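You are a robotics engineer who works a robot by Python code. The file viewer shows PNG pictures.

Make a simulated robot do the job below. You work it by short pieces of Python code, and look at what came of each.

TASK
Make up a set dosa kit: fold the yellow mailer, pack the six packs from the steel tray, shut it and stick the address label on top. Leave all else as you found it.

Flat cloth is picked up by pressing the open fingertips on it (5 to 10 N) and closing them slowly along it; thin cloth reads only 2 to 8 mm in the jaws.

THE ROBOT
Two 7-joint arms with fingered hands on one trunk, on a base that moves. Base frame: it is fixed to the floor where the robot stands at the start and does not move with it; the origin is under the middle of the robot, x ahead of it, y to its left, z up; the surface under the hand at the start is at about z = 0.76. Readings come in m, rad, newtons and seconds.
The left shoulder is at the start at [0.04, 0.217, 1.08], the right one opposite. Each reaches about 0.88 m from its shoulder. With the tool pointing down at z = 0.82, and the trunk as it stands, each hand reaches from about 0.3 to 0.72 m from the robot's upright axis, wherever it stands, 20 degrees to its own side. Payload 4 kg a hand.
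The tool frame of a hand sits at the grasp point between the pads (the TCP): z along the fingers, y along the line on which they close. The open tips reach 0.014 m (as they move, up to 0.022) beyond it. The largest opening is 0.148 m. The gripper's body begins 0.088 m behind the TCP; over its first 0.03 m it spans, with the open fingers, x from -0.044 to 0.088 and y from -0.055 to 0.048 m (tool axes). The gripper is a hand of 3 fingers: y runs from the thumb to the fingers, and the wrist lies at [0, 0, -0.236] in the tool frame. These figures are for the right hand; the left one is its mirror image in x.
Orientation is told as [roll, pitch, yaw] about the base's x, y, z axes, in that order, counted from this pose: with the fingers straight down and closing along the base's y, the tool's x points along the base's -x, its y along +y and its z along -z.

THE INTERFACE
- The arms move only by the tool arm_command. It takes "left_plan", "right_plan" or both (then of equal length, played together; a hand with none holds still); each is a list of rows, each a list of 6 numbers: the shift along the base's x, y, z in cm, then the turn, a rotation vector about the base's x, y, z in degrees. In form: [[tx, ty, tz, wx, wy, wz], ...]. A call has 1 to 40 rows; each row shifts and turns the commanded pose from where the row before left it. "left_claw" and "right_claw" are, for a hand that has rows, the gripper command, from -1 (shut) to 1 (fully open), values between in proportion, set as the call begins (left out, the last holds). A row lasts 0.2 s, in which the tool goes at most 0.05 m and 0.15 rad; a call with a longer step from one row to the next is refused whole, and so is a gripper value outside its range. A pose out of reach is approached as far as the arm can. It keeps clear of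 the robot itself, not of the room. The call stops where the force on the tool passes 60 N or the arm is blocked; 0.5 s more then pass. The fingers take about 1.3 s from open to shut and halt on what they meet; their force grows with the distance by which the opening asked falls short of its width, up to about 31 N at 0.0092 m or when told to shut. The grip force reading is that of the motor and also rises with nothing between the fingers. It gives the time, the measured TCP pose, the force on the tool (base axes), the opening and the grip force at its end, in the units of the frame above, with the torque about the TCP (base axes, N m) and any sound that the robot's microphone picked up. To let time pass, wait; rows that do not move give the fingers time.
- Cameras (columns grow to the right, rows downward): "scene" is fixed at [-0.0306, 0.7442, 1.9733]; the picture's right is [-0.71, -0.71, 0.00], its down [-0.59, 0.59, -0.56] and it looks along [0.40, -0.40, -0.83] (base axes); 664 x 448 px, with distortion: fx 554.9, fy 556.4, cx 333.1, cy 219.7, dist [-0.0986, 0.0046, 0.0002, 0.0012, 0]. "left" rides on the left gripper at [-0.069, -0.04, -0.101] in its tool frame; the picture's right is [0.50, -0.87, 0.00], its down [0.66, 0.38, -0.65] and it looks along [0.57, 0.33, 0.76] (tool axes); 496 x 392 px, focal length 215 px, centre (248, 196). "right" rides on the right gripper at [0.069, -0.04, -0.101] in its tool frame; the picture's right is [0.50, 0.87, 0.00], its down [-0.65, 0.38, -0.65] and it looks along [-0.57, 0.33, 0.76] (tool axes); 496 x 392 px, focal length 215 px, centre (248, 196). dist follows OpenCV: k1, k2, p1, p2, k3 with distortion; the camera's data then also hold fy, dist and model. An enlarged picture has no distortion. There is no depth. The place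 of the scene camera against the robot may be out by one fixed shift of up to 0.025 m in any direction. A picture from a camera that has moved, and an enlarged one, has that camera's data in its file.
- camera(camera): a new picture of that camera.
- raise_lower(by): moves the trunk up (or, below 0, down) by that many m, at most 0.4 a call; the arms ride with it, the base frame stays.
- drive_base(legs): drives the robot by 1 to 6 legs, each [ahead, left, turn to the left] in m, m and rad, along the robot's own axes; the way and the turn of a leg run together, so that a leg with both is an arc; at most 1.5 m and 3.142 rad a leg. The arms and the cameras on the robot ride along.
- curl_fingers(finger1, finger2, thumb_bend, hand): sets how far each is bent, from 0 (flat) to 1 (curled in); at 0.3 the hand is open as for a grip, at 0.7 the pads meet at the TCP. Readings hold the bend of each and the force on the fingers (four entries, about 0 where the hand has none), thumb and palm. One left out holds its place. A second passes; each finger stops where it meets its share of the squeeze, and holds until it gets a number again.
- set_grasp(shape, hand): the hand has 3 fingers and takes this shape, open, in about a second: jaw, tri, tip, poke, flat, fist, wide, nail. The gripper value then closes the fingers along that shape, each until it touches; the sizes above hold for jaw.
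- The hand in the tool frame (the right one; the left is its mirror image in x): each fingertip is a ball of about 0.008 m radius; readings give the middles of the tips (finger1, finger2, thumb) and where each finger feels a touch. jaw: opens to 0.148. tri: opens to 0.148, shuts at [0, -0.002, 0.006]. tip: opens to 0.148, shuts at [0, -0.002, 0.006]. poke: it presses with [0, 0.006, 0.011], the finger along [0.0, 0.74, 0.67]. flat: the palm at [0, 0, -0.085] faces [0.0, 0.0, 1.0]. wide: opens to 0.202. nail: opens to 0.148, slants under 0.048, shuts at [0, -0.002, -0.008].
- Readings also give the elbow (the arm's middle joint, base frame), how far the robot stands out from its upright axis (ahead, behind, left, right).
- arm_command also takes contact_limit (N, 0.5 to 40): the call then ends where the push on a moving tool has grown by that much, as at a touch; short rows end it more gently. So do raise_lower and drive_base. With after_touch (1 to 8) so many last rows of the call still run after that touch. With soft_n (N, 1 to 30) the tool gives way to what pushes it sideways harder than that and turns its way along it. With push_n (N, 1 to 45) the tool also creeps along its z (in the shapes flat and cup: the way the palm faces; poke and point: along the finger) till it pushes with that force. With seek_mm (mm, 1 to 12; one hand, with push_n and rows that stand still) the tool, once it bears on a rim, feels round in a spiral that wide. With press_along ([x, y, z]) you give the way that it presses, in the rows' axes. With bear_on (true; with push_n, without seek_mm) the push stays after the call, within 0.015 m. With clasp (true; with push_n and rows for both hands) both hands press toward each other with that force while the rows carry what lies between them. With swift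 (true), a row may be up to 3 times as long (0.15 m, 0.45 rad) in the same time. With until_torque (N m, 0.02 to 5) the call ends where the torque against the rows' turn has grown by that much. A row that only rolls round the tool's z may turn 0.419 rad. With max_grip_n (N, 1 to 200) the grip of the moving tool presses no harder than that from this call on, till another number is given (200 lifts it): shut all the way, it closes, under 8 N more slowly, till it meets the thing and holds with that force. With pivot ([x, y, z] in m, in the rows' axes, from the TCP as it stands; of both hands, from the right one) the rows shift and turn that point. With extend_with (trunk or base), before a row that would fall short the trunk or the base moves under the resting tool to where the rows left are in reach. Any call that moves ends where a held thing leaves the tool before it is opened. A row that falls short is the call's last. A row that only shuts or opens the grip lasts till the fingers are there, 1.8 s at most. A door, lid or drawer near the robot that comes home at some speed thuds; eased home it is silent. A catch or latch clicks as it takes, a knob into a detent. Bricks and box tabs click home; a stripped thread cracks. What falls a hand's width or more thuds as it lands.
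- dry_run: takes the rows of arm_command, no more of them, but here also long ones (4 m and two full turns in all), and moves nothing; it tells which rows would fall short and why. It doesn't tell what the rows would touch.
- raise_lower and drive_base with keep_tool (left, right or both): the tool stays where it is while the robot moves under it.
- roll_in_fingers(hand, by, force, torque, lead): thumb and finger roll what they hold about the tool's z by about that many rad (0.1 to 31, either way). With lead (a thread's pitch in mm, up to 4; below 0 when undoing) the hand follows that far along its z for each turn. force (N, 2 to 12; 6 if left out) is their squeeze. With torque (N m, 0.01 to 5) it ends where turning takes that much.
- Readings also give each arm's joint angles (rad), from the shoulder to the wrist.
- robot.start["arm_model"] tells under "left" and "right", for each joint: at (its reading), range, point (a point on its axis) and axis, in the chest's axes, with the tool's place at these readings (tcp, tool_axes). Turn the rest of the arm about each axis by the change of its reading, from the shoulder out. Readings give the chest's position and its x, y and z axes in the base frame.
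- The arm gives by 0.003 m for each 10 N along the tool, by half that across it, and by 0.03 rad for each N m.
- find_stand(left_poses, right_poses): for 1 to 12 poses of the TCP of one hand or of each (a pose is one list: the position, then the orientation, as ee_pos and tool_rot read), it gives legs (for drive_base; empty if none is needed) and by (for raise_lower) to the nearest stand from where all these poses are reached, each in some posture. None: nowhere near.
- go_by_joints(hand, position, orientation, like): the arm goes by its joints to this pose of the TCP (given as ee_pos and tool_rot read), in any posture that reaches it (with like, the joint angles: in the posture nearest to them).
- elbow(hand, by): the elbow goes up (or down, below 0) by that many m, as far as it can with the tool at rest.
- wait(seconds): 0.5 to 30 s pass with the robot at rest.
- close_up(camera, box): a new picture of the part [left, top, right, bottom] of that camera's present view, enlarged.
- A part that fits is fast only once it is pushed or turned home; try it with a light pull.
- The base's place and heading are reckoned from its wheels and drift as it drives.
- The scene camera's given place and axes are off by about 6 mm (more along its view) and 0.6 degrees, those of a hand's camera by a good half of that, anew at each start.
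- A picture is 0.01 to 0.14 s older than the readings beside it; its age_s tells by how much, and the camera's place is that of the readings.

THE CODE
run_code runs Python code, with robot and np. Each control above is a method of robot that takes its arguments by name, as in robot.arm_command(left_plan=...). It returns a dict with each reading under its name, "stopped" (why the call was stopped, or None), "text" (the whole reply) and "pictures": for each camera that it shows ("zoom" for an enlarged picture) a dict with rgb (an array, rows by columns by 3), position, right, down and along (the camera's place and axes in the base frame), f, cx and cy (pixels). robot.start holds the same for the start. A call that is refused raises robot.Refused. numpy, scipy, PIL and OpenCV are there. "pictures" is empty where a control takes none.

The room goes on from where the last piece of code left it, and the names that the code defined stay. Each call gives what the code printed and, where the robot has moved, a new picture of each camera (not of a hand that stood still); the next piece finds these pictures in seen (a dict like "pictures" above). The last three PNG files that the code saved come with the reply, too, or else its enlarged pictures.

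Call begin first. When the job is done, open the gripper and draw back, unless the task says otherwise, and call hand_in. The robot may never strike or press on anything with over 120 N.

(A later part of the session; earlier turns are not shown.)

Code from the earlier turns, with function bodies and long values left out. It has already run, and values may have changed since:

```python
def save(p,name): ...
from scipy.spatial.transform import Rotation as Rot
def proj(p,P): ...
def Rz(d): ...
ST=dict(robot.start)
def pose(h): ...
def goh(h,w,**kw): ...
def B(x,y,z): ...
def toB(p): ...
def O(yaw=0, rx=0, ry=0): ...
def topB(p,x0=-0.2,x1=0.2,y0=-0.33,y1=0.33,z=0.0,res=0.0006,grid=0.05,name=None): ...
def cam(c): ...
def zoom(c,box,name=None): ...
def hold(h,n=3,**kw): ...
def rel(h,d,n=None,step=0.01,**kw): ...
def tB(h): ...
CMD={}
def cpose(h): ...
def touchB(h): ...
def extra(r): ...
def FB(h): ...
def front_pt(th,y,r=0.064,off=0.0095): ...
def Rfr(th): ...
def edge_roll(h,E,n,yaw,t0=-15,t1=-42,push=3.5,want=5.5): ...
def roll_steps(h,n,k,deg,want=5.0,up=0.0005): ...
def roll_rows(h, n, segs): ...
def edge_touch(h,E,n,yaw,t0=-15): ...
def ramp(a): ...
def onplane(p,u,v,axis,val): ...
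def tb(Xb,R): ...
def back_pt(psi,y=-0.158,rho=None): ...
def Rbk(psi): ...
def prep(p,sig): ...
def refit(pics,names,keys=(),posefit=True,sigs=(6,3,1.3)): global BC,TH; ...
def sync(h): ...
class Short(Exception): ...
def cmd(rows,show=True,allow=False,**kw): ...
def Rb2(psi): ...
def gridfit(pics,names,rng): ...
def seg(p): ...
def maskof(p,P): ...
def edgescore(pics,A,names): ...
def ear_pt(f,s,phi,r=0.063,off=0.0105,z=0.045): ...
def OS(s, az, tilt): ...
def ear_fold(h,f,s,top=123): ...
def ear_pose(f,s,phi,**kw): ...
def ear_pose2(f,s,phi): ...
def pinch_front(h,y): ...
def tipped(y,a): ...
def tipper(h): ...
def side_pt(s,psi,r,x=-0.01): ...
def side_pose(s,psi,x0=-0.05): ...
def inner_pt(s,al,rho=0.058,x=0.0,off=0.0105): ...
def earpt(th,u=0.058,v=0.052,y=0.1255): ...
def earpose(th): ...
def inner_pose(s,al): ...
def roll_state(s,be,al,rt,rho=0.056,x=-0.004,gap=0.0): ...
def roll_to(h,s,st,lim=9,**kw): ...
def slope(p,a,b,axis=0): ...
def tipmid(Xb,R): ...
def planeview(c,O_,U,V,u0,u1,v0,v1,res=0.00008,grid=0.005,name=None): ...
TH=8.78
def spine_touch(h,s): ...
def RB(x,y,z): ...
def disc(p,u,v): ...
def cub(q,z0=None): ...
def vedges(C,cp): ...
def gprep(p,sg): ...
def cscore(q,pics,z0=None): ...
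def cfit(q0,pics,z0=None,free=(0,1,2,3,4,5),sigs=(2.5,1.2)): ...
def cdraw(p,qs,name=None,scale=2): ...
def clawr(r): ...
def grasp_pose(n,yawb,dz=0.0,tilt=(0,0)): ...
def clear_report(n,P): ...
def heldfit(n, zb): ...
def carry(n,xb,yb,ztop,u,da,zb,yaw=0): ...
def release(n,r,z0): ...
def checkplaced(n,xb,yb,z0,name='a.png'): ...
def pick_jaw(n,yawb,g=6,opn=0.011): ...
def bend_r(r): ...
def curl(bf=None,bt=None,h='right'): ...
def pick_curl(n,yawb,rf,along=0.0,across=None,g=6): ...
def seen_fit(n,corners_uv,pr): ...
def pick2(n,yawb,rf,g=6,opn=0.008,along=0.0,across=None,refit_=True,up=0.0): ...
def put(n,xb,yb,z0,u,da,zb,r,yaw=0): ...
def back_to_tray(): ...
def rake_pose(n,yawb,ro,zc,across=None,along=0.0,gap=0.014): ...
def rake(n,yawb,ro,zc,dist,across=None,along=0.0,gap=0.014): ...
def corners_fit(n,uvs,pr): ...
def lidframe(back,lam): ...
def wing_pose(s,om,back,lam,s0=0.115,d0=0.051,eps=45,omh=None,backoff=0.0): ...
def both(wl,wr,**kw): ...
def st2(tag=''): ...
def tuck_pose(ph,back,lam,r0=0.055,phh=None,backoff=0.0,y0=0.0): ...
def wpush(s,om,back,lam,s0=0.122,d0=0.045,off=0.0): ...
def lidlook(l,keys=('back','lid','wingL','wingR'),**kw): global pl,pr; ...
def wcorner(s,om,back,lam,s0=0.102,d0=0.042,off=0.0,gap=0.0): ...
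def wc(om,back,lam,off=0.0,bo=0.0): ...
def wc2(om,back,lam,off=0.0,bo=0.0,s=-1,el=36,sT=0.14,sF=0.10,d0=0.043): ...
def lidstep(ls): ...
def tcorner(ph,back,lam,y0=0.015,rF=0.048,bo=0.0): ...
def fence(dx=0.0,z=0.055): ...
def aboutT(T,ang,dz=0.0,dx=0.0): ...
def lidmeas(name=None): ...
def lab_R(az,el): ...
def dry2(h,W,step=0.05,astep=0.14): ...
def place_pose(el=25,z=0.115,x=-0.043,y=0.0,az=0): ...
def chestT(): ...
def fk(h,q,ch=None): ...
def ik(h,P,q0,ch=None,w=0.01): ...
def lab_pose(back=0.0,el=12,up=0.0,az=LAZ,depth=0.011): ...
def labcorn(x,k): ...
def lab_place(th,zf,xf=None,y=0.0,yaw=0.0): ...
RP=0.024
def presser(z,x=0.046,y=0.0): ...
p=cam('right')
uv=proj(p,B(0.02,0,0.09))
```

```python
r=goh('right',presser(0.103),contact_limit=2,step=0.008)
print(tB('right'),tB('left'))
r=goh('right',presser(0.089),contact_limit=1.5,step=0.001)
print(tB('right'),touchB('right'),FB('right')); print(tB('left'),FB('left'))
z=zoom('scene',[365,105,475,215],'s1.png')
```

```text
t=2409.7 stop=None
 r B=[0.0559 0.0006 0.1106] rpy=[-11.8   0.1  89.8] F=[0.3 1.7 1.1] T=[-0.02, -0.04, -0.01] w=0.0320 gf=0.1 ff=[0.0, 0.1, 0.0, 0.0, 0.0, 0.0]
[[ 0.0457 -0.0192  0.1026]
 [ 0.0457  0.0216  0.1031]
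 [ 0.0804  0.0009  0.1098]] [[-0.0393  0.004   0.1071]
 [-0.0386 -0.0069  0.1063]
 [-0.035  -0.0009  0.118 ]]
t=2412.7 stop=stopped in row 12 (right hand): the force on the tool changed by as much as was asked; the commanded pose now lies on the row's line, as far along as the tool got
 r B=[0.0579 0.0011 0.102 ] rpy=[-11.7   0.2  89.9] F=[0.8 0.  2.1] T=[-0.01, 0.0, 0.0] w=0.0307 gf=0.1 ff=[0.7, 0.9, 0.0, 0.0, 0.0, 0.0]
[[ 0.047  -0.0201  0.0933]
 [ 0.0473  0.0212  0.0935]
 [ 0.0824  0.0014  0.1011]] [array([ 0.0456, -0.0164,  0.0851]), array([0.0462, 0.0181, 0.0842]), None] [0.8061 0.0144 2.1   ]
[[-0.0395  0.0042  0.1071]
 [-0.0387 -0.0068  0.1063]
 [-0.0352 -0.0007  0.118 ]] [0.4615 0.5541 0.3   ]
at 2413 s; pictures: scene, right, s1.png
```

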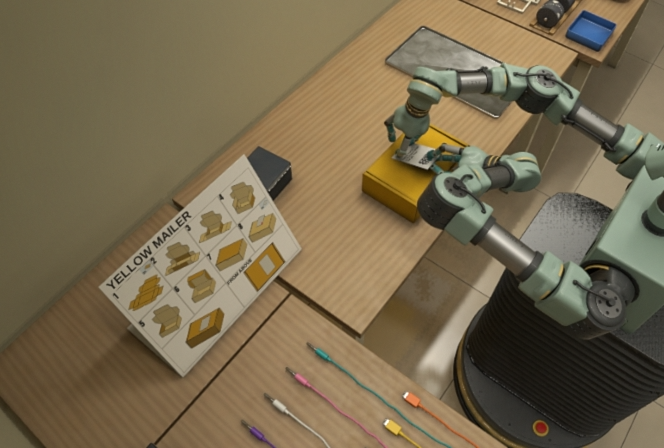

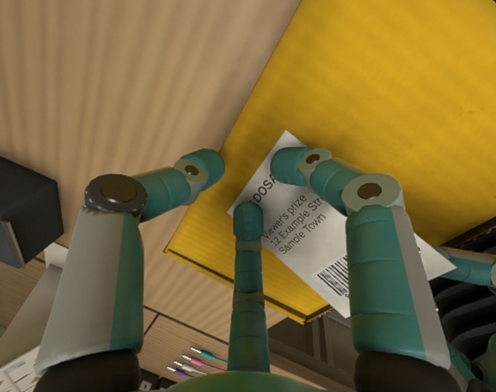

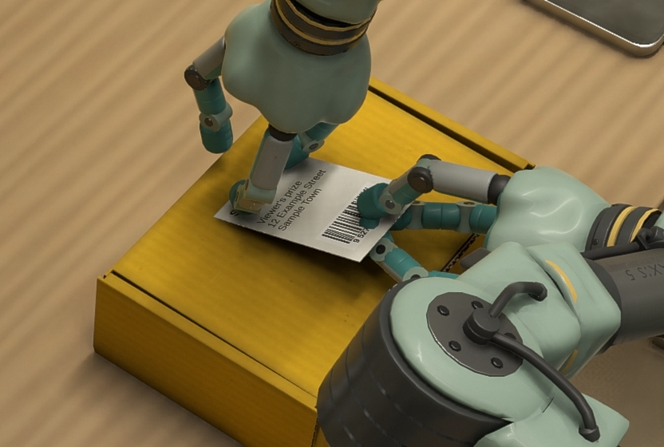

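```python
r=hold('right',5,push_n=3,bear_on=True)
print(tB('right'),touchB('right'),FB('right')); print(tB('left'),FB('left'))
r=hold('left',4,left_claw=clawr(0.014),allow=True)
print(tB('right'),touchB('right'),FB('right')); print(tB('left'),FB('left'),touchB('left'))
z=zoom('scene',[365,105,475,215],'s1.png')
```

```text
t=2414.2 stop=None
 r B=[0.058  0.0008 0.1023] rpy=[-11.7   0.2  89.8] F=[-0.4 -0.2  2.8] T=[0.02, 0.03, 0.02] w=0.0323 gf=0.0 ff=[1.1, 2.0, 0.0, 0.1, 0.0, 0.0]
[[ 0.0471 -0.0203  0.0936]
 [ 0.0476  0.0214  0.094 ]
 [ 0.0825  0.0011  0.1014]] [array([ 0.0459, -0.0157,  0.0849]), array([0.0467, 0.0175, 0.0847]), None] [-0.419  -0.1564  2.8   ]
[[-0.0395  0.0041  0.1071]
 [-0.0388 -0.0069  0.1063]
 [-0.0352 -0.0008  0.118 ]] [-0.4759  0.252  -1.1   ]
t=2416.4 stop=None
 l B=[-0.0428 -0.0037  0.1105] rpy=[-67.6  -1.3  95.5] F=[-0.3  0.4 -0.2] T=[0.0, 0.0, -0.01] w=0.0080 gf=0.0 ff=[0.3, 0.1, 0.0, 0.0, 0.0, 0.1]
[[ 0.0473 -0.0202  0.0938]
 [ 0.0478  0.0215  0.0944]
 [ 0.0827  0.0011  0.1018]] [array([ 0.0467, -0.0163,  0.085 ]), array([0.0465, 0.0183, 0.0845]), None] [ 0.6535 -0.4721  3.4   ]
[[-0.0398  0.0053  0.1042]
 [-0.0379 -0.0135  0.1025]
 [-0.0324 -0.0037  0.1192]] [-0.2558  0.4296 -0.2   ] [None, None, None]
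at 2416 s; pictures: scene, left, s1.png
```

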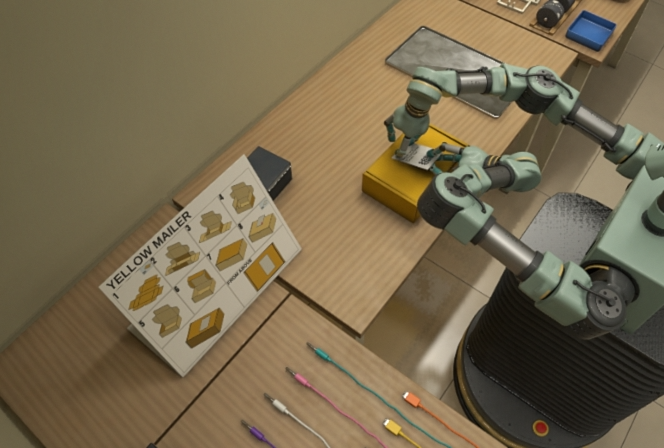

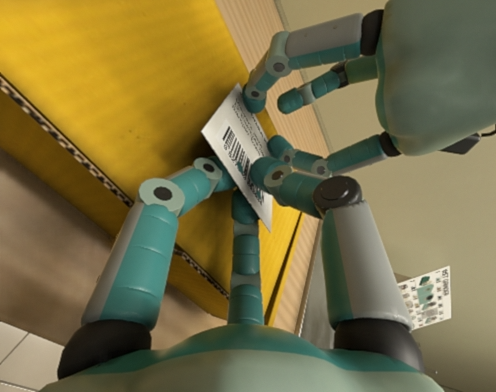

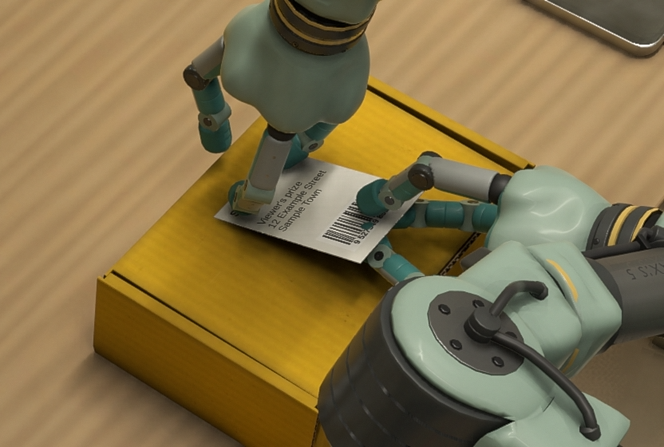

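```python
p0,R0=cpose('left')
r=goh('left',(p0+Rz(TH)@np.array([-0.018,0,0]),R0),step=0.0015,contact_limit=3,allow=True)
print(tB('right'),touchB('right'),FB('right')); print(tB('left'),FB('left'),touchB('left'))
z=zoom('scene',[365,105,475,215],'s1.png')
```

```text
t=2418.5 stop=stopped in row 8 (left hand): the force on the tool changed by as much as was asked; the commanded pose now lies on the row's line, as far along as the tool got
 l B=[-0.0488 -0.0023  0.1109] rpy=[-47.2 -14.8  64. ] F=[-1.7  1.3  1.1] T=[-0.2, -0.08, 0.19] w=0.0102 gf=0.0 ff=[6.3, 0.1, 0.0, 0.1, 6.1, 0.0]
[[ 0.0797  0.0067  0.0925]
 [ 0.0385 -0.0015  0.0864]
 [ 0.0503  0.0159  0.1211]] [array([0.075 , 0.0125, 0.0855]), array([0.0424, 0.006 , 0.0814]), None] [1.2251 0.1708 4.2   ]
[[-0.0453  0.0006  0.0986]
 [-0.0355 -0.0029  0.1137]
 [-0.0531  0.0098  0.1194]] [-1.673  1.285  1.1  ] [array([-0.0641, -0.009 ,  0.0859]), None, array([-0.0472,  0.0083,  0.1168])]
at 2419 s; pictures: scene, left, s1.png
```

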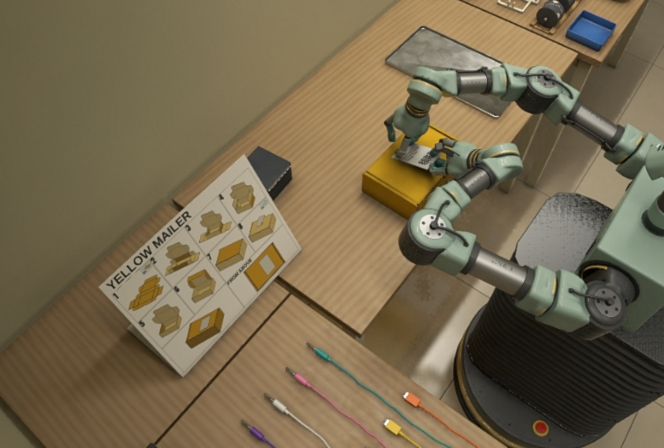

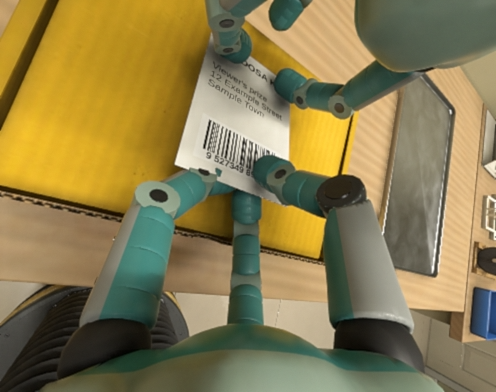

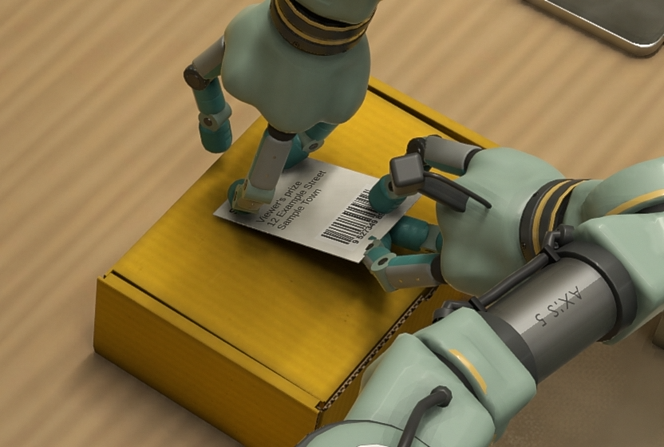

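```python
R0=np.diag([-1.,1.,-1.]); CMD.clear()
print(ST['left_tool_rot'], np.degrees(ST['left_tool_rot']), np.degrees(ST['right_tool_rot']))
print(tB('right'),touchB('right'),FB('right')); print(tB('left'),FB('left'),touchB('left'))
print(ST['left_joints'] if 'left_joints' in ST else [k for k in ST if k.startswith('left')])
pl,Rl_=pose('left'); print(np.round(Rz(TH).T@Rl_,3))
pp,Rpp=lab_place(18,0.0805); print(np.round(Rz(TH).T@Rpp,3)); print(np.degrees(Rz(TH).T@Rot.from_matrix(Rl_@Rpp.T).as_rotvec()))
pr=cam('right'); save(pr,'r0.png')
z=zoom('left',[150,60,350,260],'l1.png')
```

```text
[-0.823, -0.259, 1.224] [-47.1544 -14.8396  70.13  ] [-11.8029  -0.0573  95.8558]
[[ 0.0461 -0.0194  0.0936]
 [ 0.0475  0.023   0.0946]
 [ 0.0815  0.002   0.1016]] [array([ 0.045 , -0.0147,  0.0846]), array([0.0466, 0.0187, 0.0858]), None] [1.2251 0.1708 4.2   ]
[[-0.0454  0.0073  0.1026]
 [-0.0513 -0.0098  0.0999]
 [-0.0368 -0.0099  0.117 ]] [-1.673  1.285  1.1  ] [array([-0.0515,  0.0272,  0.116 ]), None, array([-0.0389, -0.0096,  0.1107])]
['left_ee_pos', 'left_tool_rot', 'left_contact_force', 'left_torque', 'left_grip_width', 'left_gripper_force', 'left_shape', 'left_bend', 'left_finger forces', 'left_fingertips', 'left_joint angles', 'left_elbow', "left joints allow a turn about the tool's z of", 'left_mean force', 'left hand out of reach, approached as far as the arm can', 'left_still pressing with', 'left_touch']
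[[-0.423 -0.529  0.735]
 [-0.869  0.467 -0.164]
 [-0.256 -0.709 -0.657]]
[[ 0.09  -0.386  0.918]
 [-0.996 -0.014  0.092]
 [-0.022 -0.922 -0.386]]
[ 16.9777  17.4163 -27.8312]
at 2419 s; pictures: r0.png, l1.png
```

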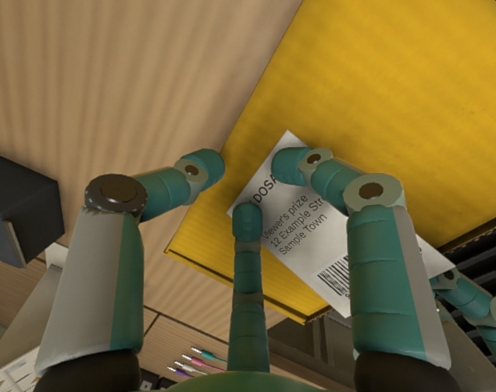

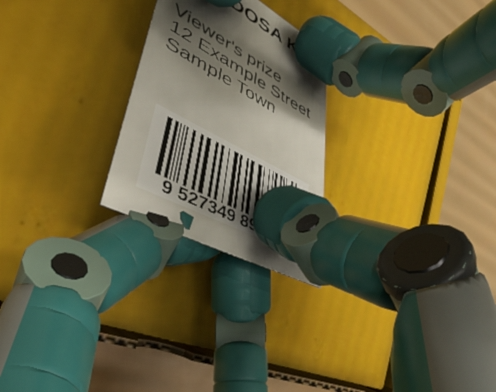

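```python
pl,Rl_=pose('left')
print(toB(pl),toB(pp))
r=goh('left',(pl,Rpp),step=0.002,astep=0.05,contact_limit=4,allow=True)
print(tB('right'),touchB('right'),FB('right')); print(tB('left'),FB('left'),touchB('left'))
print(r['text'][-600:])
z=zoom('scene',[365,105,475,215],'s1.png')
```

```text
[-0.0488 -0.0023  0.1109] [-0.0412 -0.0033  0.1096]
t=2421.8 stop=None
 l B=[-0.0496 -0.0031  0.1103] rpy=[-67.3  -1.3  95. ] F=[-0.3  0.1 -0.8] T=[0.02, 0.01, 0.01] w=0.0093 gf=0.1 ff=[1.5, 0.0, 0.0, 0.0, 1.3, 0.1]
[[ 0.0471 -0.021   0.0934]
 [ 0.0478  0.022   0.0941]
 [ 0.0826  0.0003  0.1013]] [None, array([0.0457, 0.019 , 0.0843]), None] [-0.7067 -0.0251  2.9   ]
[[-0.0477  0.0042  0.1062]
 [-0.0449 -0.013   0.1023]
 [-0.0408 -0.0023  0.1183]] [-0.2877  0.1313 -0.8   ] [array([-0.0447,  0.0045,  0.1124]), None, array([-0.0432, -0.0016,  0.1128])]
1, 0.0, 0.0]
right_fingertips: [[0.0211, 0.0124, 0.0064], [-0.0219, 0.0118, 0.0059], [-0.0004, -0.0238, 0.0058]]
right_touch: [-, [-0.0189, 0.0159, 0.015], -]
right_joint angles: [1.815, -0.003, -1.614, 0.881, -2.124, 1.895, 0.276]
right_elbow: [0.3173, -0.2963, 1.0543]
left joints allow a turn about the tool's z of: [2.793, -3.142]
trunk travel left (down, up): [-0.14, 0.366]
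robot x, y, heading: [-0.0955, -0.1554, 0.099]
stands out: [0.701, 0.276, 0.309, 0.276]
chest position: [-0.0911, -0.1523, 0.968]
chest axes: [[0.9948, 0.1016, -0.0049], [-0.1016, 0.9948, -0.0001], [0.0048, 0.0006, 1.0]]
at 2422 s; pictures: scene, left, s1.png
```

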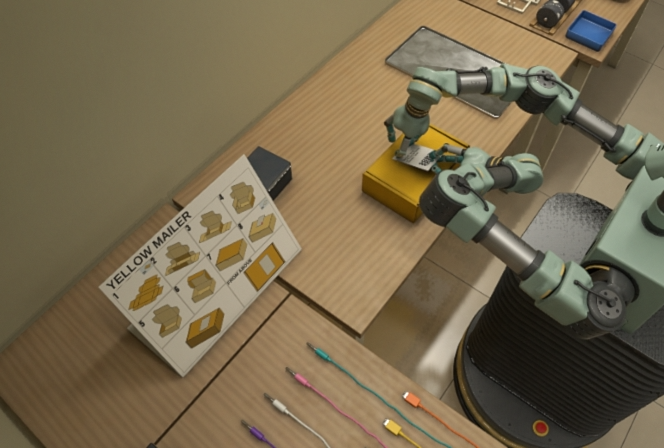

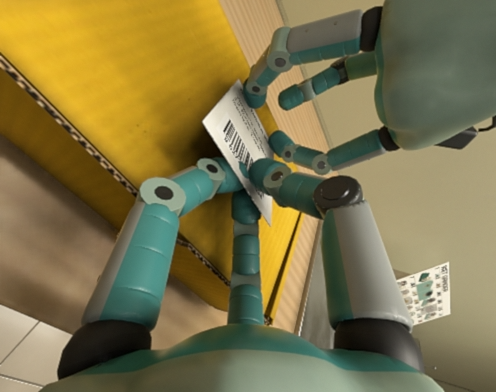

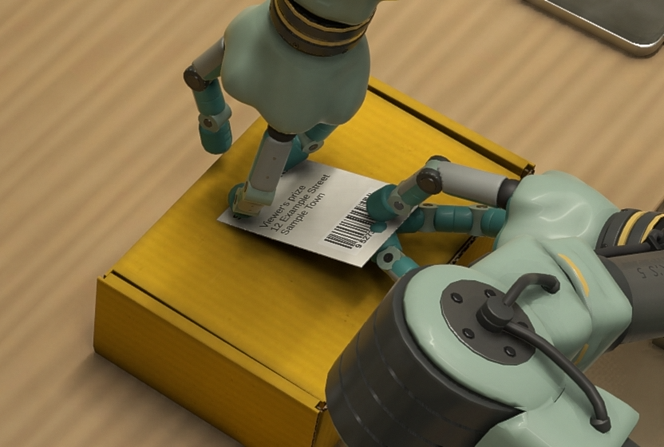

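```python
r=hold('left',4,left_claw=clawr(0.019),allow=True)
print(tB('right'),touchB('right'),FB('right')); print(tB('left'),FB('left'),touchB('left'))
r=rel('left',[-0.010,0,0],step=0.001,contact_limit=3,allow=True)
print(tB('right'),touchB('right'),FB('right')); print(tB('left'),FB('left'),touchB('left'))
z=zoom('scene',[365,105,475,215],'s1.png')
```

```text
t=2423.3 stop=None
 l B=[-0.0499 -0.0031  0.1102] rpy=[-67.3  -1.3  95. ] F=[ 0.3 -0.1 -0.9] T=[-0.01, 0.02, 0.01] w=0.0225 gf=0.1 ff=[0.0, 0.1, 0.0, 0.1, 0.0, 0.0]
[[ 0.0471 -0.019   0.0912]
 [ 0.0485  0.0201  0.0909]
 [ 0.0826  0.0005  0.0985]] [None, array([0.0465, 0.0176, 0.082 ]), None] [0.4827 0.753  4.2   ]
[[-0.0502  0.0145  0.0991]
 [-0.0463 -0.0201  0.0996]
 [-0.037  -0.0028  0.1252]] [ 0.2877 -0.1313 -0.9   ] [None, None, None]
t=2425.8 stop=None
 l B=[-0.0578 -0.0023  0.1096] rpy=[-67.3  -1.3  95. ] F=[-0.4  0.4 -1. ] T=[0.03, -0.01, -0.02] w=0.0225 gf=0.2 ff=[0.0, 0.2, 0.0, 0.1, 0.1, 0.1]
[[ 0.0474 -0.019   0.0909]
 [ 0.0478  0.0216  0.0908]
 [ 0.0828  0.0006  0.0983]] [None, array([0.0466, 0.0171, 0.0816]), None] [0.8061 0.0144 2.8   ]
[[-0.0581  0.0153  0.0985]
 [-0.0542 -0.0193  0.099 ]
 [-0.0449 -0.002   0.1246]] [-0.3552  0.4402 -1.    ] [None, None, None]
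at 2426 s; pictures: scene, left, s1.png
```

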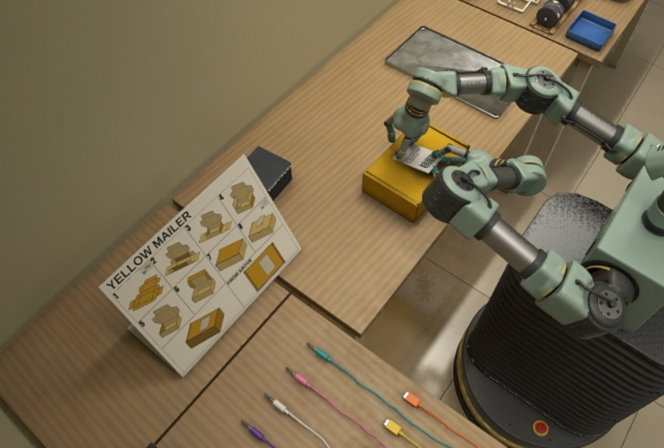

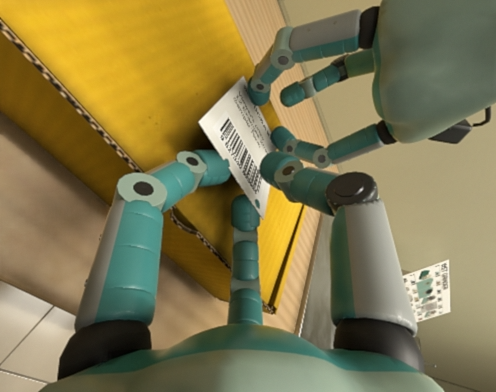

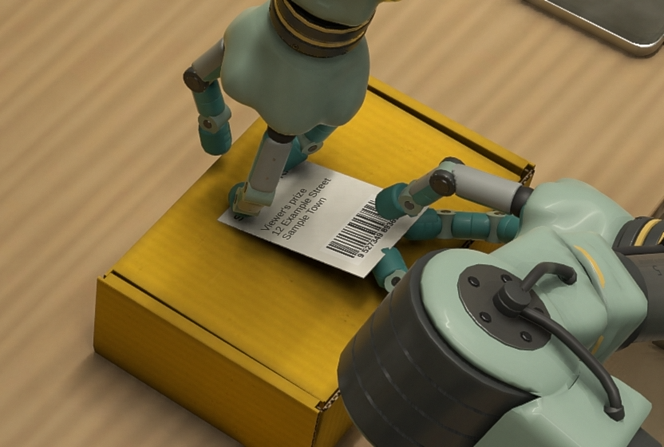

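```python
r=rel('left',[-0.022,0,0],step=0.001,contact_limit=3,allow=True)
print(tB('right'),touchB('right'),FB('right')); print(tB('left'),FB('left'),touchB('left'))
print(extra(r))
z=zoom('scene',[365,105,475,215],'s1.png')
```

```text
t=2430.9 stop=None
 l B=[-0.081  -0.0034  0.1095] rpy=[-67.3  -1.3  95. ] F=[ 0.2  0.1 -0.2] T=[0.0, 0.0, -0.01] w=0.0225 gf=0.1 ff=[0.1, 0.0, 0.1, 0.0, 0.0, 0.1]
[[ 0.0488 -0.0213  0.0893]
 [ 0.0482  0.0193  0.09  ]
 [ 0.0834 -0.0003  0.0963]] [array([ 0.0467, -0.0178,  0.0793]), None, None] [ 0.9518 -0.504   1.6   ]
[[-0.0813  0.0142  0.0984]
 [-0.0774 -0.0204  0.0989]
 [-0.0681 -0.0031  0.1245]] [ 0.2095  0.0782 -0.2   ] [None, None, None]
at 2431 s; pictures: scene, left, s1.png
```

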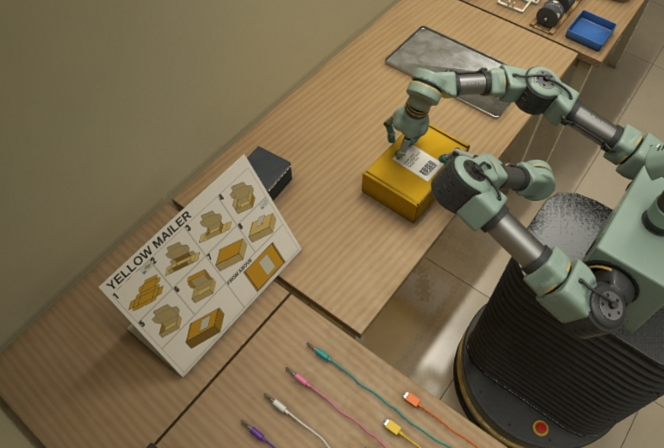

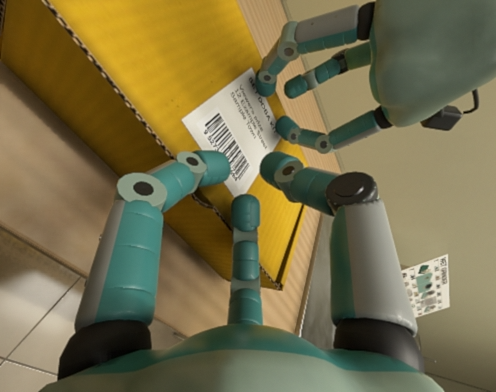

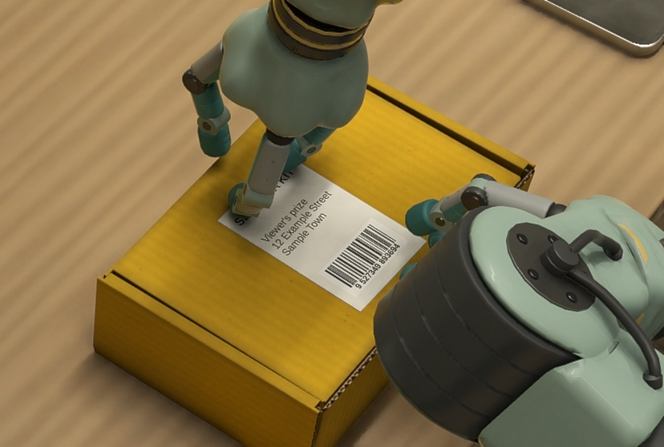

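```python
r=rel('right',[0,0,0.03],step=0.005,allow=True)
pl,Rl_=pose('left')
W=[(pl+Rz(TH)@np.array([0,0,0.06]),Rl_),(pl+Rz(TH)@np.array([0.02,0.12,0.09]),Rl_)]
dry2('left',W)
print(ST['left_joint angles'],ST['left_elbow'])
z=zoom('scene',[365,105,475,215],'s1.png')
```

```text
t=2432.8 stop=None
 r B=[0.0589 0.0015 0.1259] rpy=[-11.7   0.1  89.8] F=[ 0.1 -0.6  0.1] T=[-0.01, 0.02, -0.01] w=0.0309 gf=0.1 ff=[0.0, 0.0, 0.0, 0.0, 0.0, 0.0]
5 every row is in reach
[1.953, 0.056, -1.948, 2.265, 1.679, -2.391, 0.056] [0.2649, 0.0942, 1.0966]
at 2433 s; pictures: scene, right, s1.png
```

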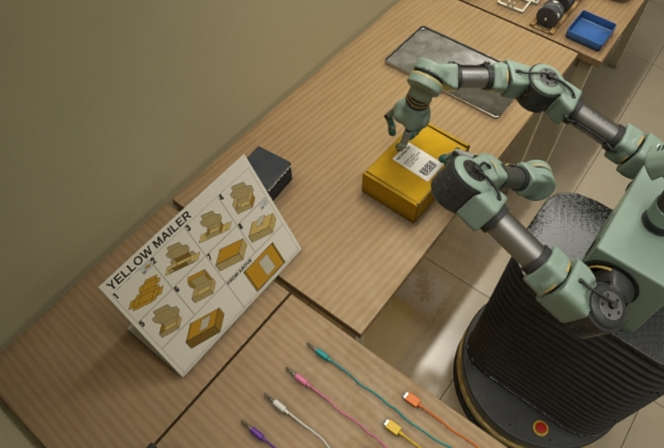

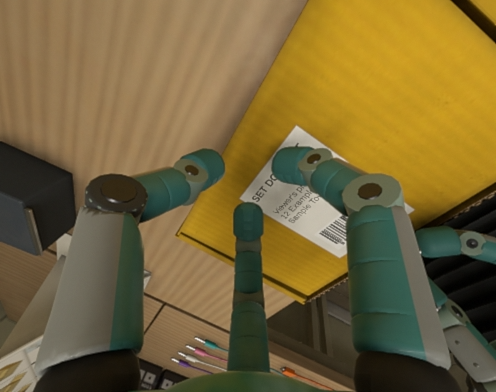

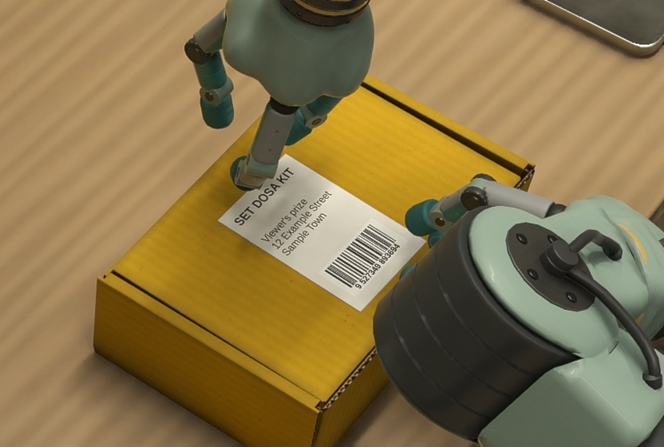

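```python
r=goh('left',[(pl+Rz(TH)@np.array([0,0,0.06]),Rl_),(pl+Rz(TH)@np.array([0.0,0.16,0.07]),Rl_)],contact_limit=5)
r=goh('right',[presser(0.15),(B(0.03,-0.09,0.19),O(70,15,-5))],right_claw=1,contact_limit=5)
z=zoom('scene',[365,105,475,215],'s1.png')
im=topB(z,-0.11,0.11,-0.15,0.15,z=0.0785,res=0.0004,grid=0.02,name='t1.png')
pr=cam('right'); im=topB(pr,-0.11,0.11,-0.15,0.15,z=0.0785,res=0.0004,grid=0.02,name='t2.png')
```

```text
t=2442.2 stop=None
 l B=[-0.0764  0.1454  0.1768] rpy=[-67.3  -1.3  95. ] F=[ 0.4 -0.   0.2] T=[-0.01, 0.01, 0.03] w=0.0225 gf=0.1 ff=[0.0, 0.0, 0.0, 0.0, 0.1, 0.0]
  >> left hand out of reach, approached as far as the arm can: row 8 (row 8: joint 4 at its end (1 is at the shoulder); short by 0.01 m and 0.0 rad)
Traceback (most recent call last):
  File "code244", line 1, in <module>
    r=goh('left',[(pl+Rz(TH)@np.array([0,0,0.06]),Rl_),(pl+Rz(TH)@np.array([0.0,0.16,0.07]),Rl_)],contact_limit=5)
  File "code6", line 40, in goh
    def goh(h,w,**kw): return go(**{'L' if h=='left' else 'R':w},**kw)
                              ~~^^^^^^^^^^^^^^^^^^^^^^^^^^^^^^^^^^^^^^
  File "code18", line 29, in go
    return cmd(mkrows(L,R,step,astep,{h:cpose(h) for h in('left','right')}),show,**kw)
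  File "code61", line 10, in cmd
    raise Short(str(s)+' '+extra(r))
Short: None left hand out of reach, approached as far as the arm can: row 8 (row 8: joint 4 at its end (1 is at the shoulder); short by 0.01 m and 0.0 rad)
at 2443 s; pictures: scene, left
```

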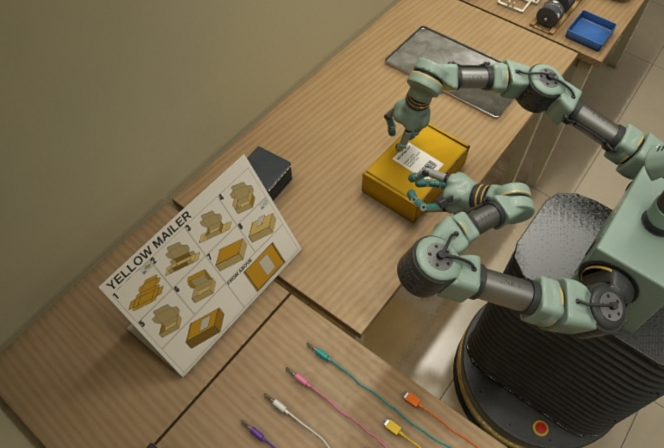

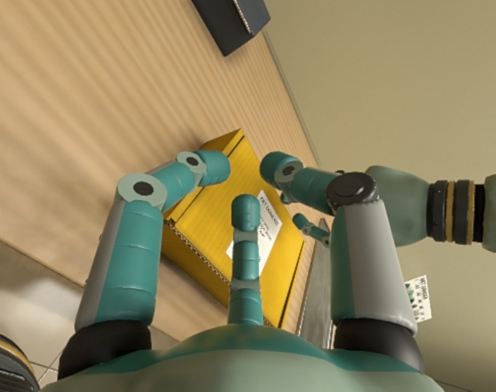

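```python
print(ST['left_joint angles'],toB(np.array(ST['left_elbow'])))
for ry in (-45,-30,-10):
  for y in (0.24,):
    print(ry,y); dry2('left',[(B(-0.07,y,0.18),O(90,0,ry))])
print(np.round(Rz(TH).T@O(90,0,-67),2))
```

```text
[1.976, 0.609, -1.754, 2.52, 1.562, -2.297, -0.384] [-0.2518  0.3911  0.3288]
-45 0.24
3 every row is in reach
-30 0.24
5 every row is in reach
-10 0.24
8 every row is in reach
[[-0.   -0.39  0.92]
 [-1.    0.   -0.  ]
 [-0.   -0.92 -0.39]]
at 2443 s; pictures: scene
```

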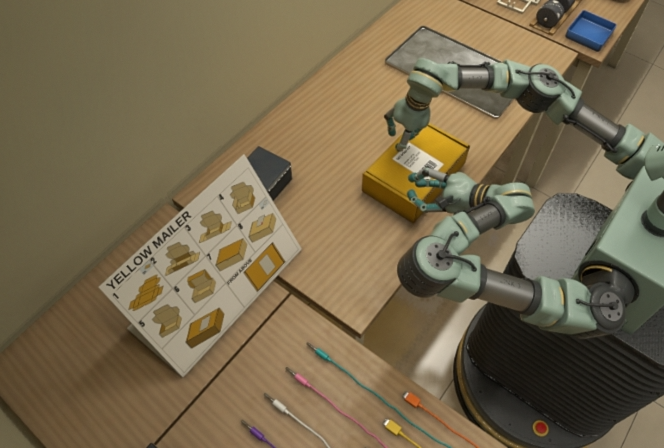

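```python
r=goh('left',[(B(-0.07,0.24,0.18),O(90,0,-35))],contact_limit=5)
print(ST['left_joint angles'],toB(np.array(ST['left_elbow'])))
r=goh('right',[presser(0.15),(B(0.03,-0.09,0.19),O(70,15,-5))],right_claw=1,contact_limit=5)
z=zoom('scene',[365,105,475,215],'s1.png')
im=topB(z,-0.11,0.11,-0.15,0.15,z=0.0785,res=0.0004,grid=0.02,name='t1.png')
pr=cam('right'); im=topB(pr,-0.11,0.11,-0.15,0.15,z=0.0785,res=0.0004,grid=0.02,name='t2.png')
```

```text
t=2447.1 stop=None
 l B=[-0.0728  0.2437  0.1813] rpy=[-34.8   0.1  89.9] F=[-0.  -1.2 -0.5] T=[-0.01, 0.03, 0.02] w=0.0225 gf=0.1 ff=[0.0, 0.0, 0.0, 0.1, 0.1, 0.0]
[1.974, 0.946, -1.48, 2.128, 2.039, -1.908, -1.351] [-0.3249  0.4878  0.304 ]
t=2452.9 stop=None
 r B=[ 0.028  -0.0898  0.19  ] rpy=[  0.2 -15.6  70.8] F=[-0.2 -0.6 -0.1] T=[0.03, -0.02, -0.01] w=0.1474 gf=0.1 ff=[0.0, 0.1, 0.0, 0.0, 0.1, 0.1]
at 2453 s; pictures: scene, right, left, s1.png, t1.png, t2.png
```

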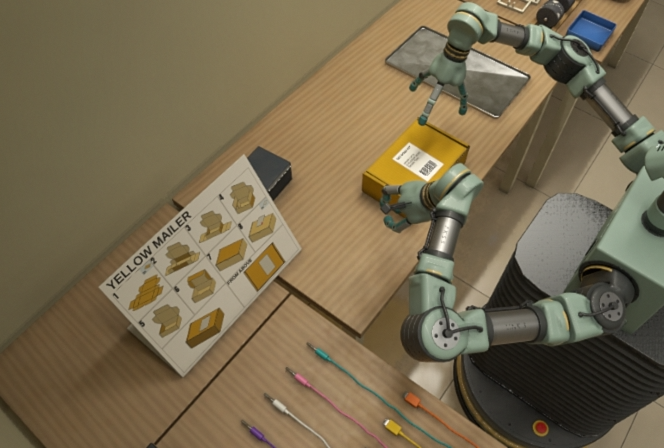

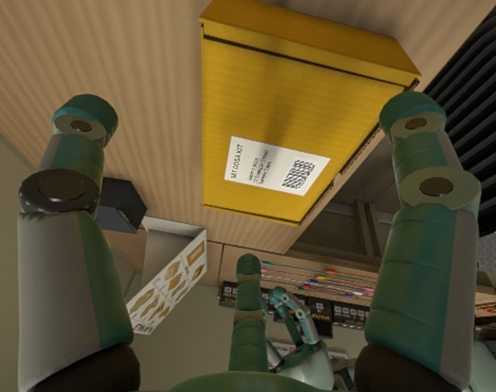

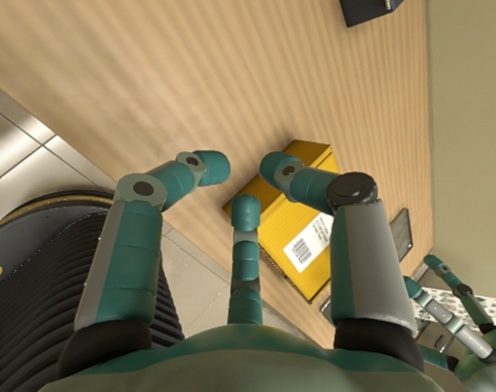

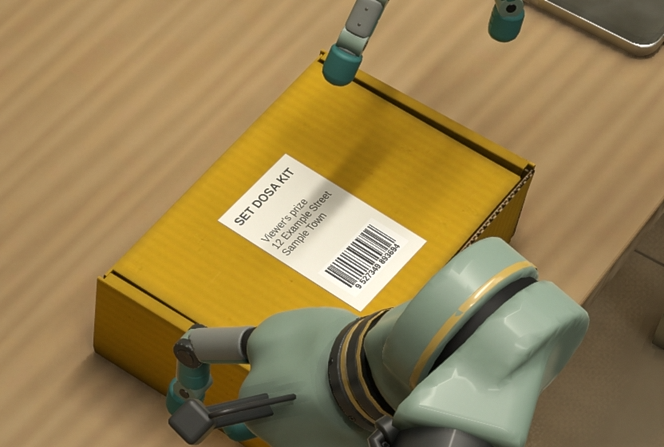

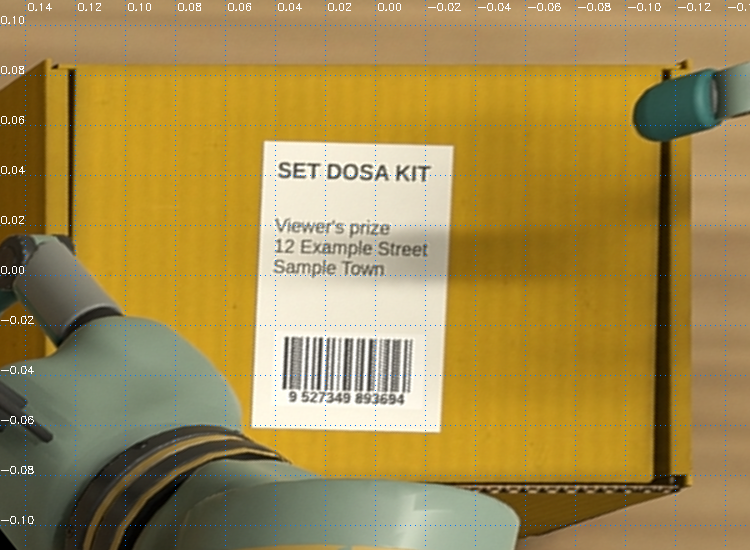

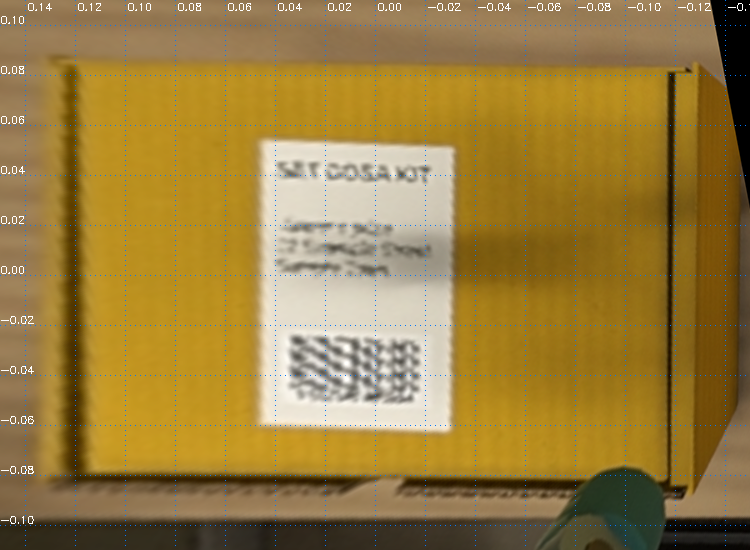

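```python
r=goh('right',[presser(0.13,-0.004,0.009),presser(0.097,-0.004,0.009)],right_claw=clawr(RP),contact_limit=3)
r=goh('right',presser(0.083,-0.004,0.009),contact_limit=1.2,step=0.001)
print(tB('right'),touchB('right'),FB('right'))
r=hold('right',3,push_n=1.5)
print(tB('right'),touchB('right'),FB('right'))
z0=zoom('scene',[365,105,475,215],'s0.png')
r=rel('right',[0.005,-0.006,0],n=8,push_n=1.5)
print(tB('right'),touchB('right'),FB('right'))
z=zoom('scene',[365,105,475,215],'s1.png')
im=topB(z,-0.11,0.11,-0.15,0.15,z=0.0785,res=0.0004,grid=0.02,name='t1.png')
```

```text
t=2459.7 stop=None
 r B=[0.0069 0.0114 0.1051] rpy=[-12.2  -0.1  90. ] F=[-0.  -0.3  0. ] T=[0.0, -0.01, 0.03] w=0.0309 gf=0.0 ff=[0.0, 0.1, 0.1, 0.1, 0.1, 0.0]
t=2462.4 stop=stopped in row 11 (right hand): the force on the tool changed by as much as was asked; the commanded pose now lies on the row's line, as far along as the tool got
 r B=[0.0066 0.009  0.0973] rpy=[-12.2  -0.1  90. ] F=[ 0.9 -0.1  1.3] T=[0.03, 0.01, 0.02] w=0.0314 gf=0.0 ff=[0.4, 0.7, 0.1, 0.0, 0.0, 0.1]
[[-0.0044 -0.0113  0.0891]
 [-0.0034  0.0295  0.0891]
 [ 0.0308  0.0087  0.0959]] [array([-0.004 , -0.0073,  0.0793]), array([-0.0049,  0.0265,  0.0793]), None] [ 0.8949 -0.0956  1.3   ]
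t=2463.4 stop=None
 r B=[0.0066 0.0091 0.0974] rpy=[-12.2   0.1  90. ] F=[-0.3  0.8  1.7] T=[0.01, -0.02, -0.03] w=0.0321 gf=0.1 ff=[0.7, 0.5, 0.0, 0.1, 0.1, 0.1]
[[-0.0031 -0.0121  0.0888]
 [-0.0041  0.029   0.0894]
 [ 0.0308  0.0088  0.096 ]] [array([-0.007 , -0.0083,  0.0793]), array([-0.0052,  0.0267,  0.0795]), None] [-0.3128  0.838   1.7   ]
t=2465.5 stop=None
 r B=[0.0117 0.0034 0.097 ] rpy=[-12.2  -0.1  90. ] F=[-0.6  0.4  2.6] T=[-0.05, 0.02, 0.01] w=0.0313 gf=0.0 ff=[2.0, 0.0, 0.0, 0.1, 0.0, 0.1]
[[ 0.0025 -0.018   0.0893]
 [ 0.001   0.0233  0.0891]
 [ 0.0359  0.0031  0.0956]] [array([ 0.0001, -0.0145,  0.0792]), None, None] [-0.5647  0.362   2.6   ]
at 2466 s; pictures: scene, right, s0.png, s1.png, t1.png
```

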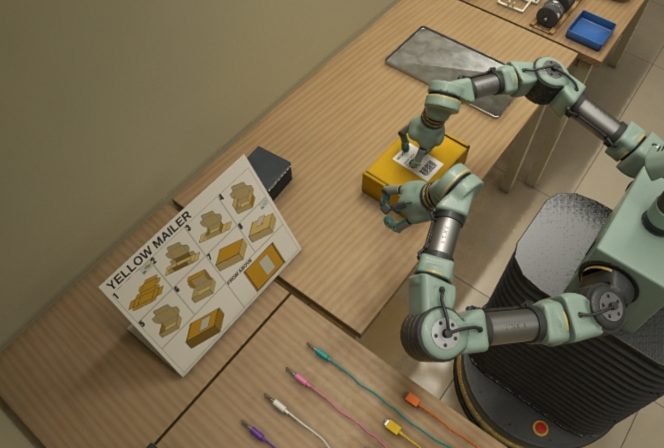

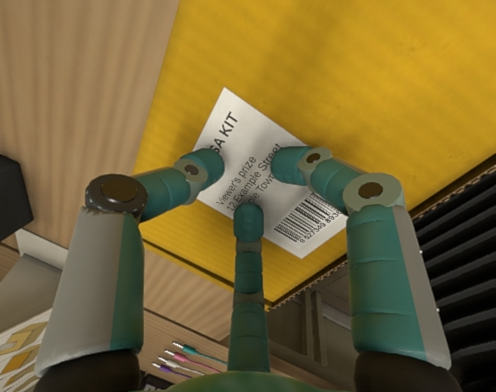

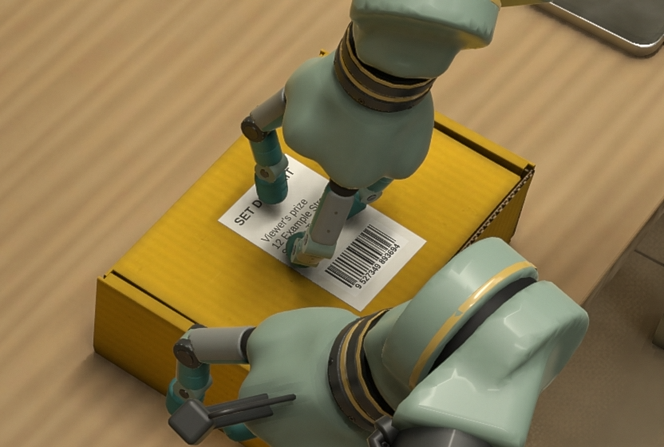

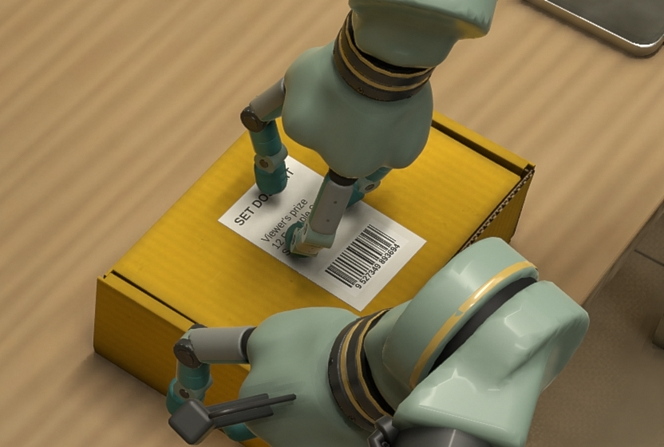

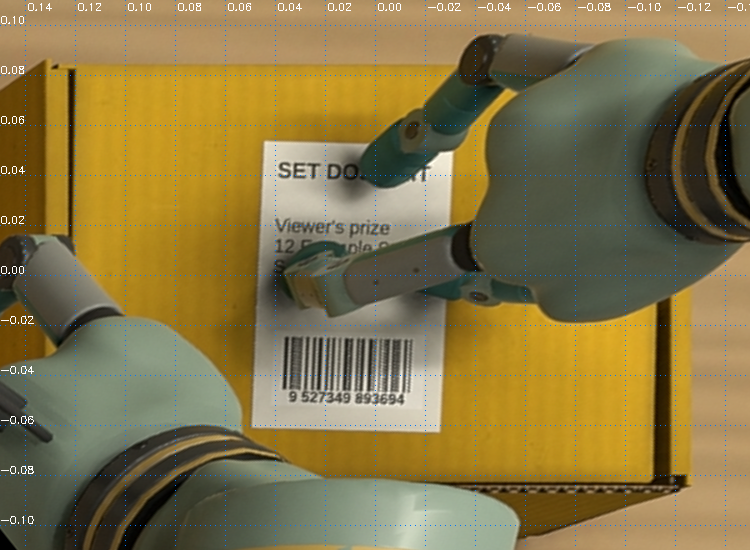

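```python
def press_at(x,y,n=8,rows=7):
    goh('right',presser(0.099,x,y),contact_limit=3,show=False)
    goh('right',presser(0.083,x,y),contact_limit=1.5,step=0.001,show=False)
    hold('right',rows,push_n=n,show=False)
    print((x,y),tB('right')[:2].tolist(),np.round(FB('right'),1),ST['right_finger forces'])
    rel('right',[0,0,0.012],step=0.004,show=False)
hold('right',7,push_n=8,show=False); print(tB('right')[:2].tolist(),np.round(FB('right'),1),ST['right_finger forces'])
rel('right',[0,0,0.012],step=0.004,show=False)
press_at(-0.028,0.010); press_at(0.022,0.008)
z=zoom('scene',[365,105,475,215],'s1.png')
```

```text
[[0.0017, -0.0175, 0.0885], [0.0014, 0.0233, 0.0888]] [-1.4 -1.2  8.3] [4.5, 4.0, 0.0, 0.0, 0.1, 0.0]
(-0.028, 0.01) [[-0.0275, -0.0097, 0.0884], [-0.0276, 0.0318, 0.0882]] [-1.6  0.8  7.4] [3.6, 4.1, 0.0, 0.0, 0.0, 0.0]
(0.022, 0.008) [[0.0229, -0.0118, 0.0886], [0.0229, 0.0279, 0.0883]] [-0.7 -0.9  6.9] [3.7, 4.2, 0.0, 0.0, 0.0, 0.1]
at 2484 s; pictures: scene, right, s1.png
```

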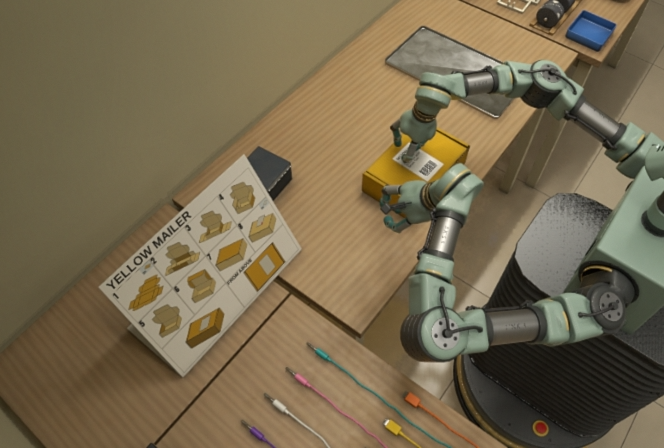

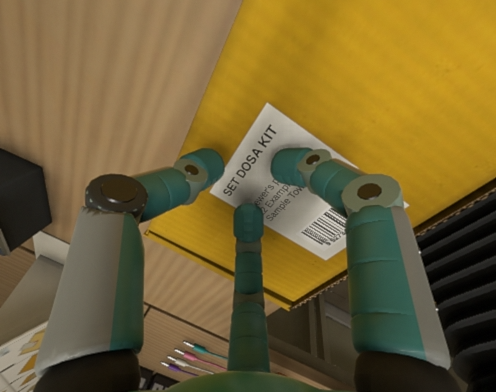

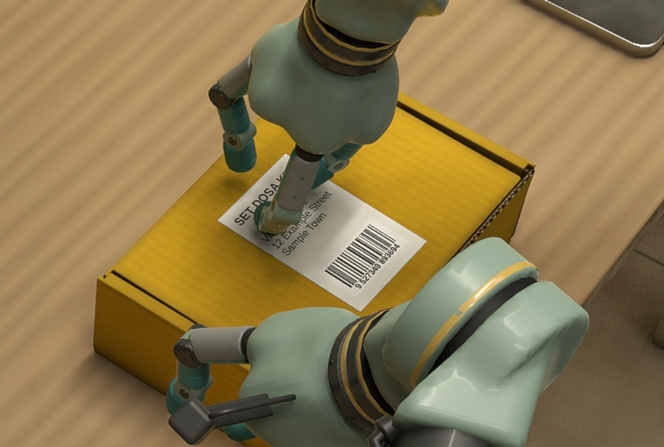

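```python
RP=0.033
hold('right',3,right_claw=clawr(RP),show=False)
dry2('right',[presser(0.099,0.043,0.007),presser(0.085,0.043,0.007)])
press_at(0.043,0.007,n=9)
press_at(-0.051,0.011,n=9)
RP=0.012
hold('right',4,right_claw=clawr(RP),show=False)
press_at(-0.048,0.011,n=8)
press_at(-0.004,0.009,n=10)
press_at(0.040,0.007,n=8)
z=zoom('scene',[365,105,475,215],'s1.png')
```

```text
2 every row is in reach
(0.043, 0.007) [[0.0424, -0.0235, 0.0883], [0.0436, 0.0343, 0.0886]] [-0.9  0.4  9.2] [2.8, 6.0, 0.0, 0.0, 0.1, 0.1]
(-0.051, 0.011) [[-0.0514, -0.0166, 0.0864], [-0.0507, 0.0396, 0.0872]] [-2.   0.1  9.4] [5.4, 4.1, 0.0, 0.0, 0.0, 0.0]
(-0.048, 0.011) [[-0.0462, -0.0007, 0.0863], [-0.0463, 0.0182, 0.0858]] [-0.8  0.4  7.5] [2.8, 5.4, 0.0, 0.0, 0.0, 0.0]
(-0.004, 0.009) [[-0.0007, -0.0008, 0.0882], [-0.0017, 0.0183, 0.0876]] [-1.7  0.4 10.3] [5.0, 4.8, 0.0, 0.0, 0.0, 0.0]
(0.04, 0.007) [[0.0426, -0.0018, 0.0903], [0.0427, 0.0174, 0.0903]] [-2.6 -0.3  7.7] [4.5, 3.3, 0.0, 0.1, 0.1, 0.0]
at 2524 s; pictures: scene, right, s1.png
```

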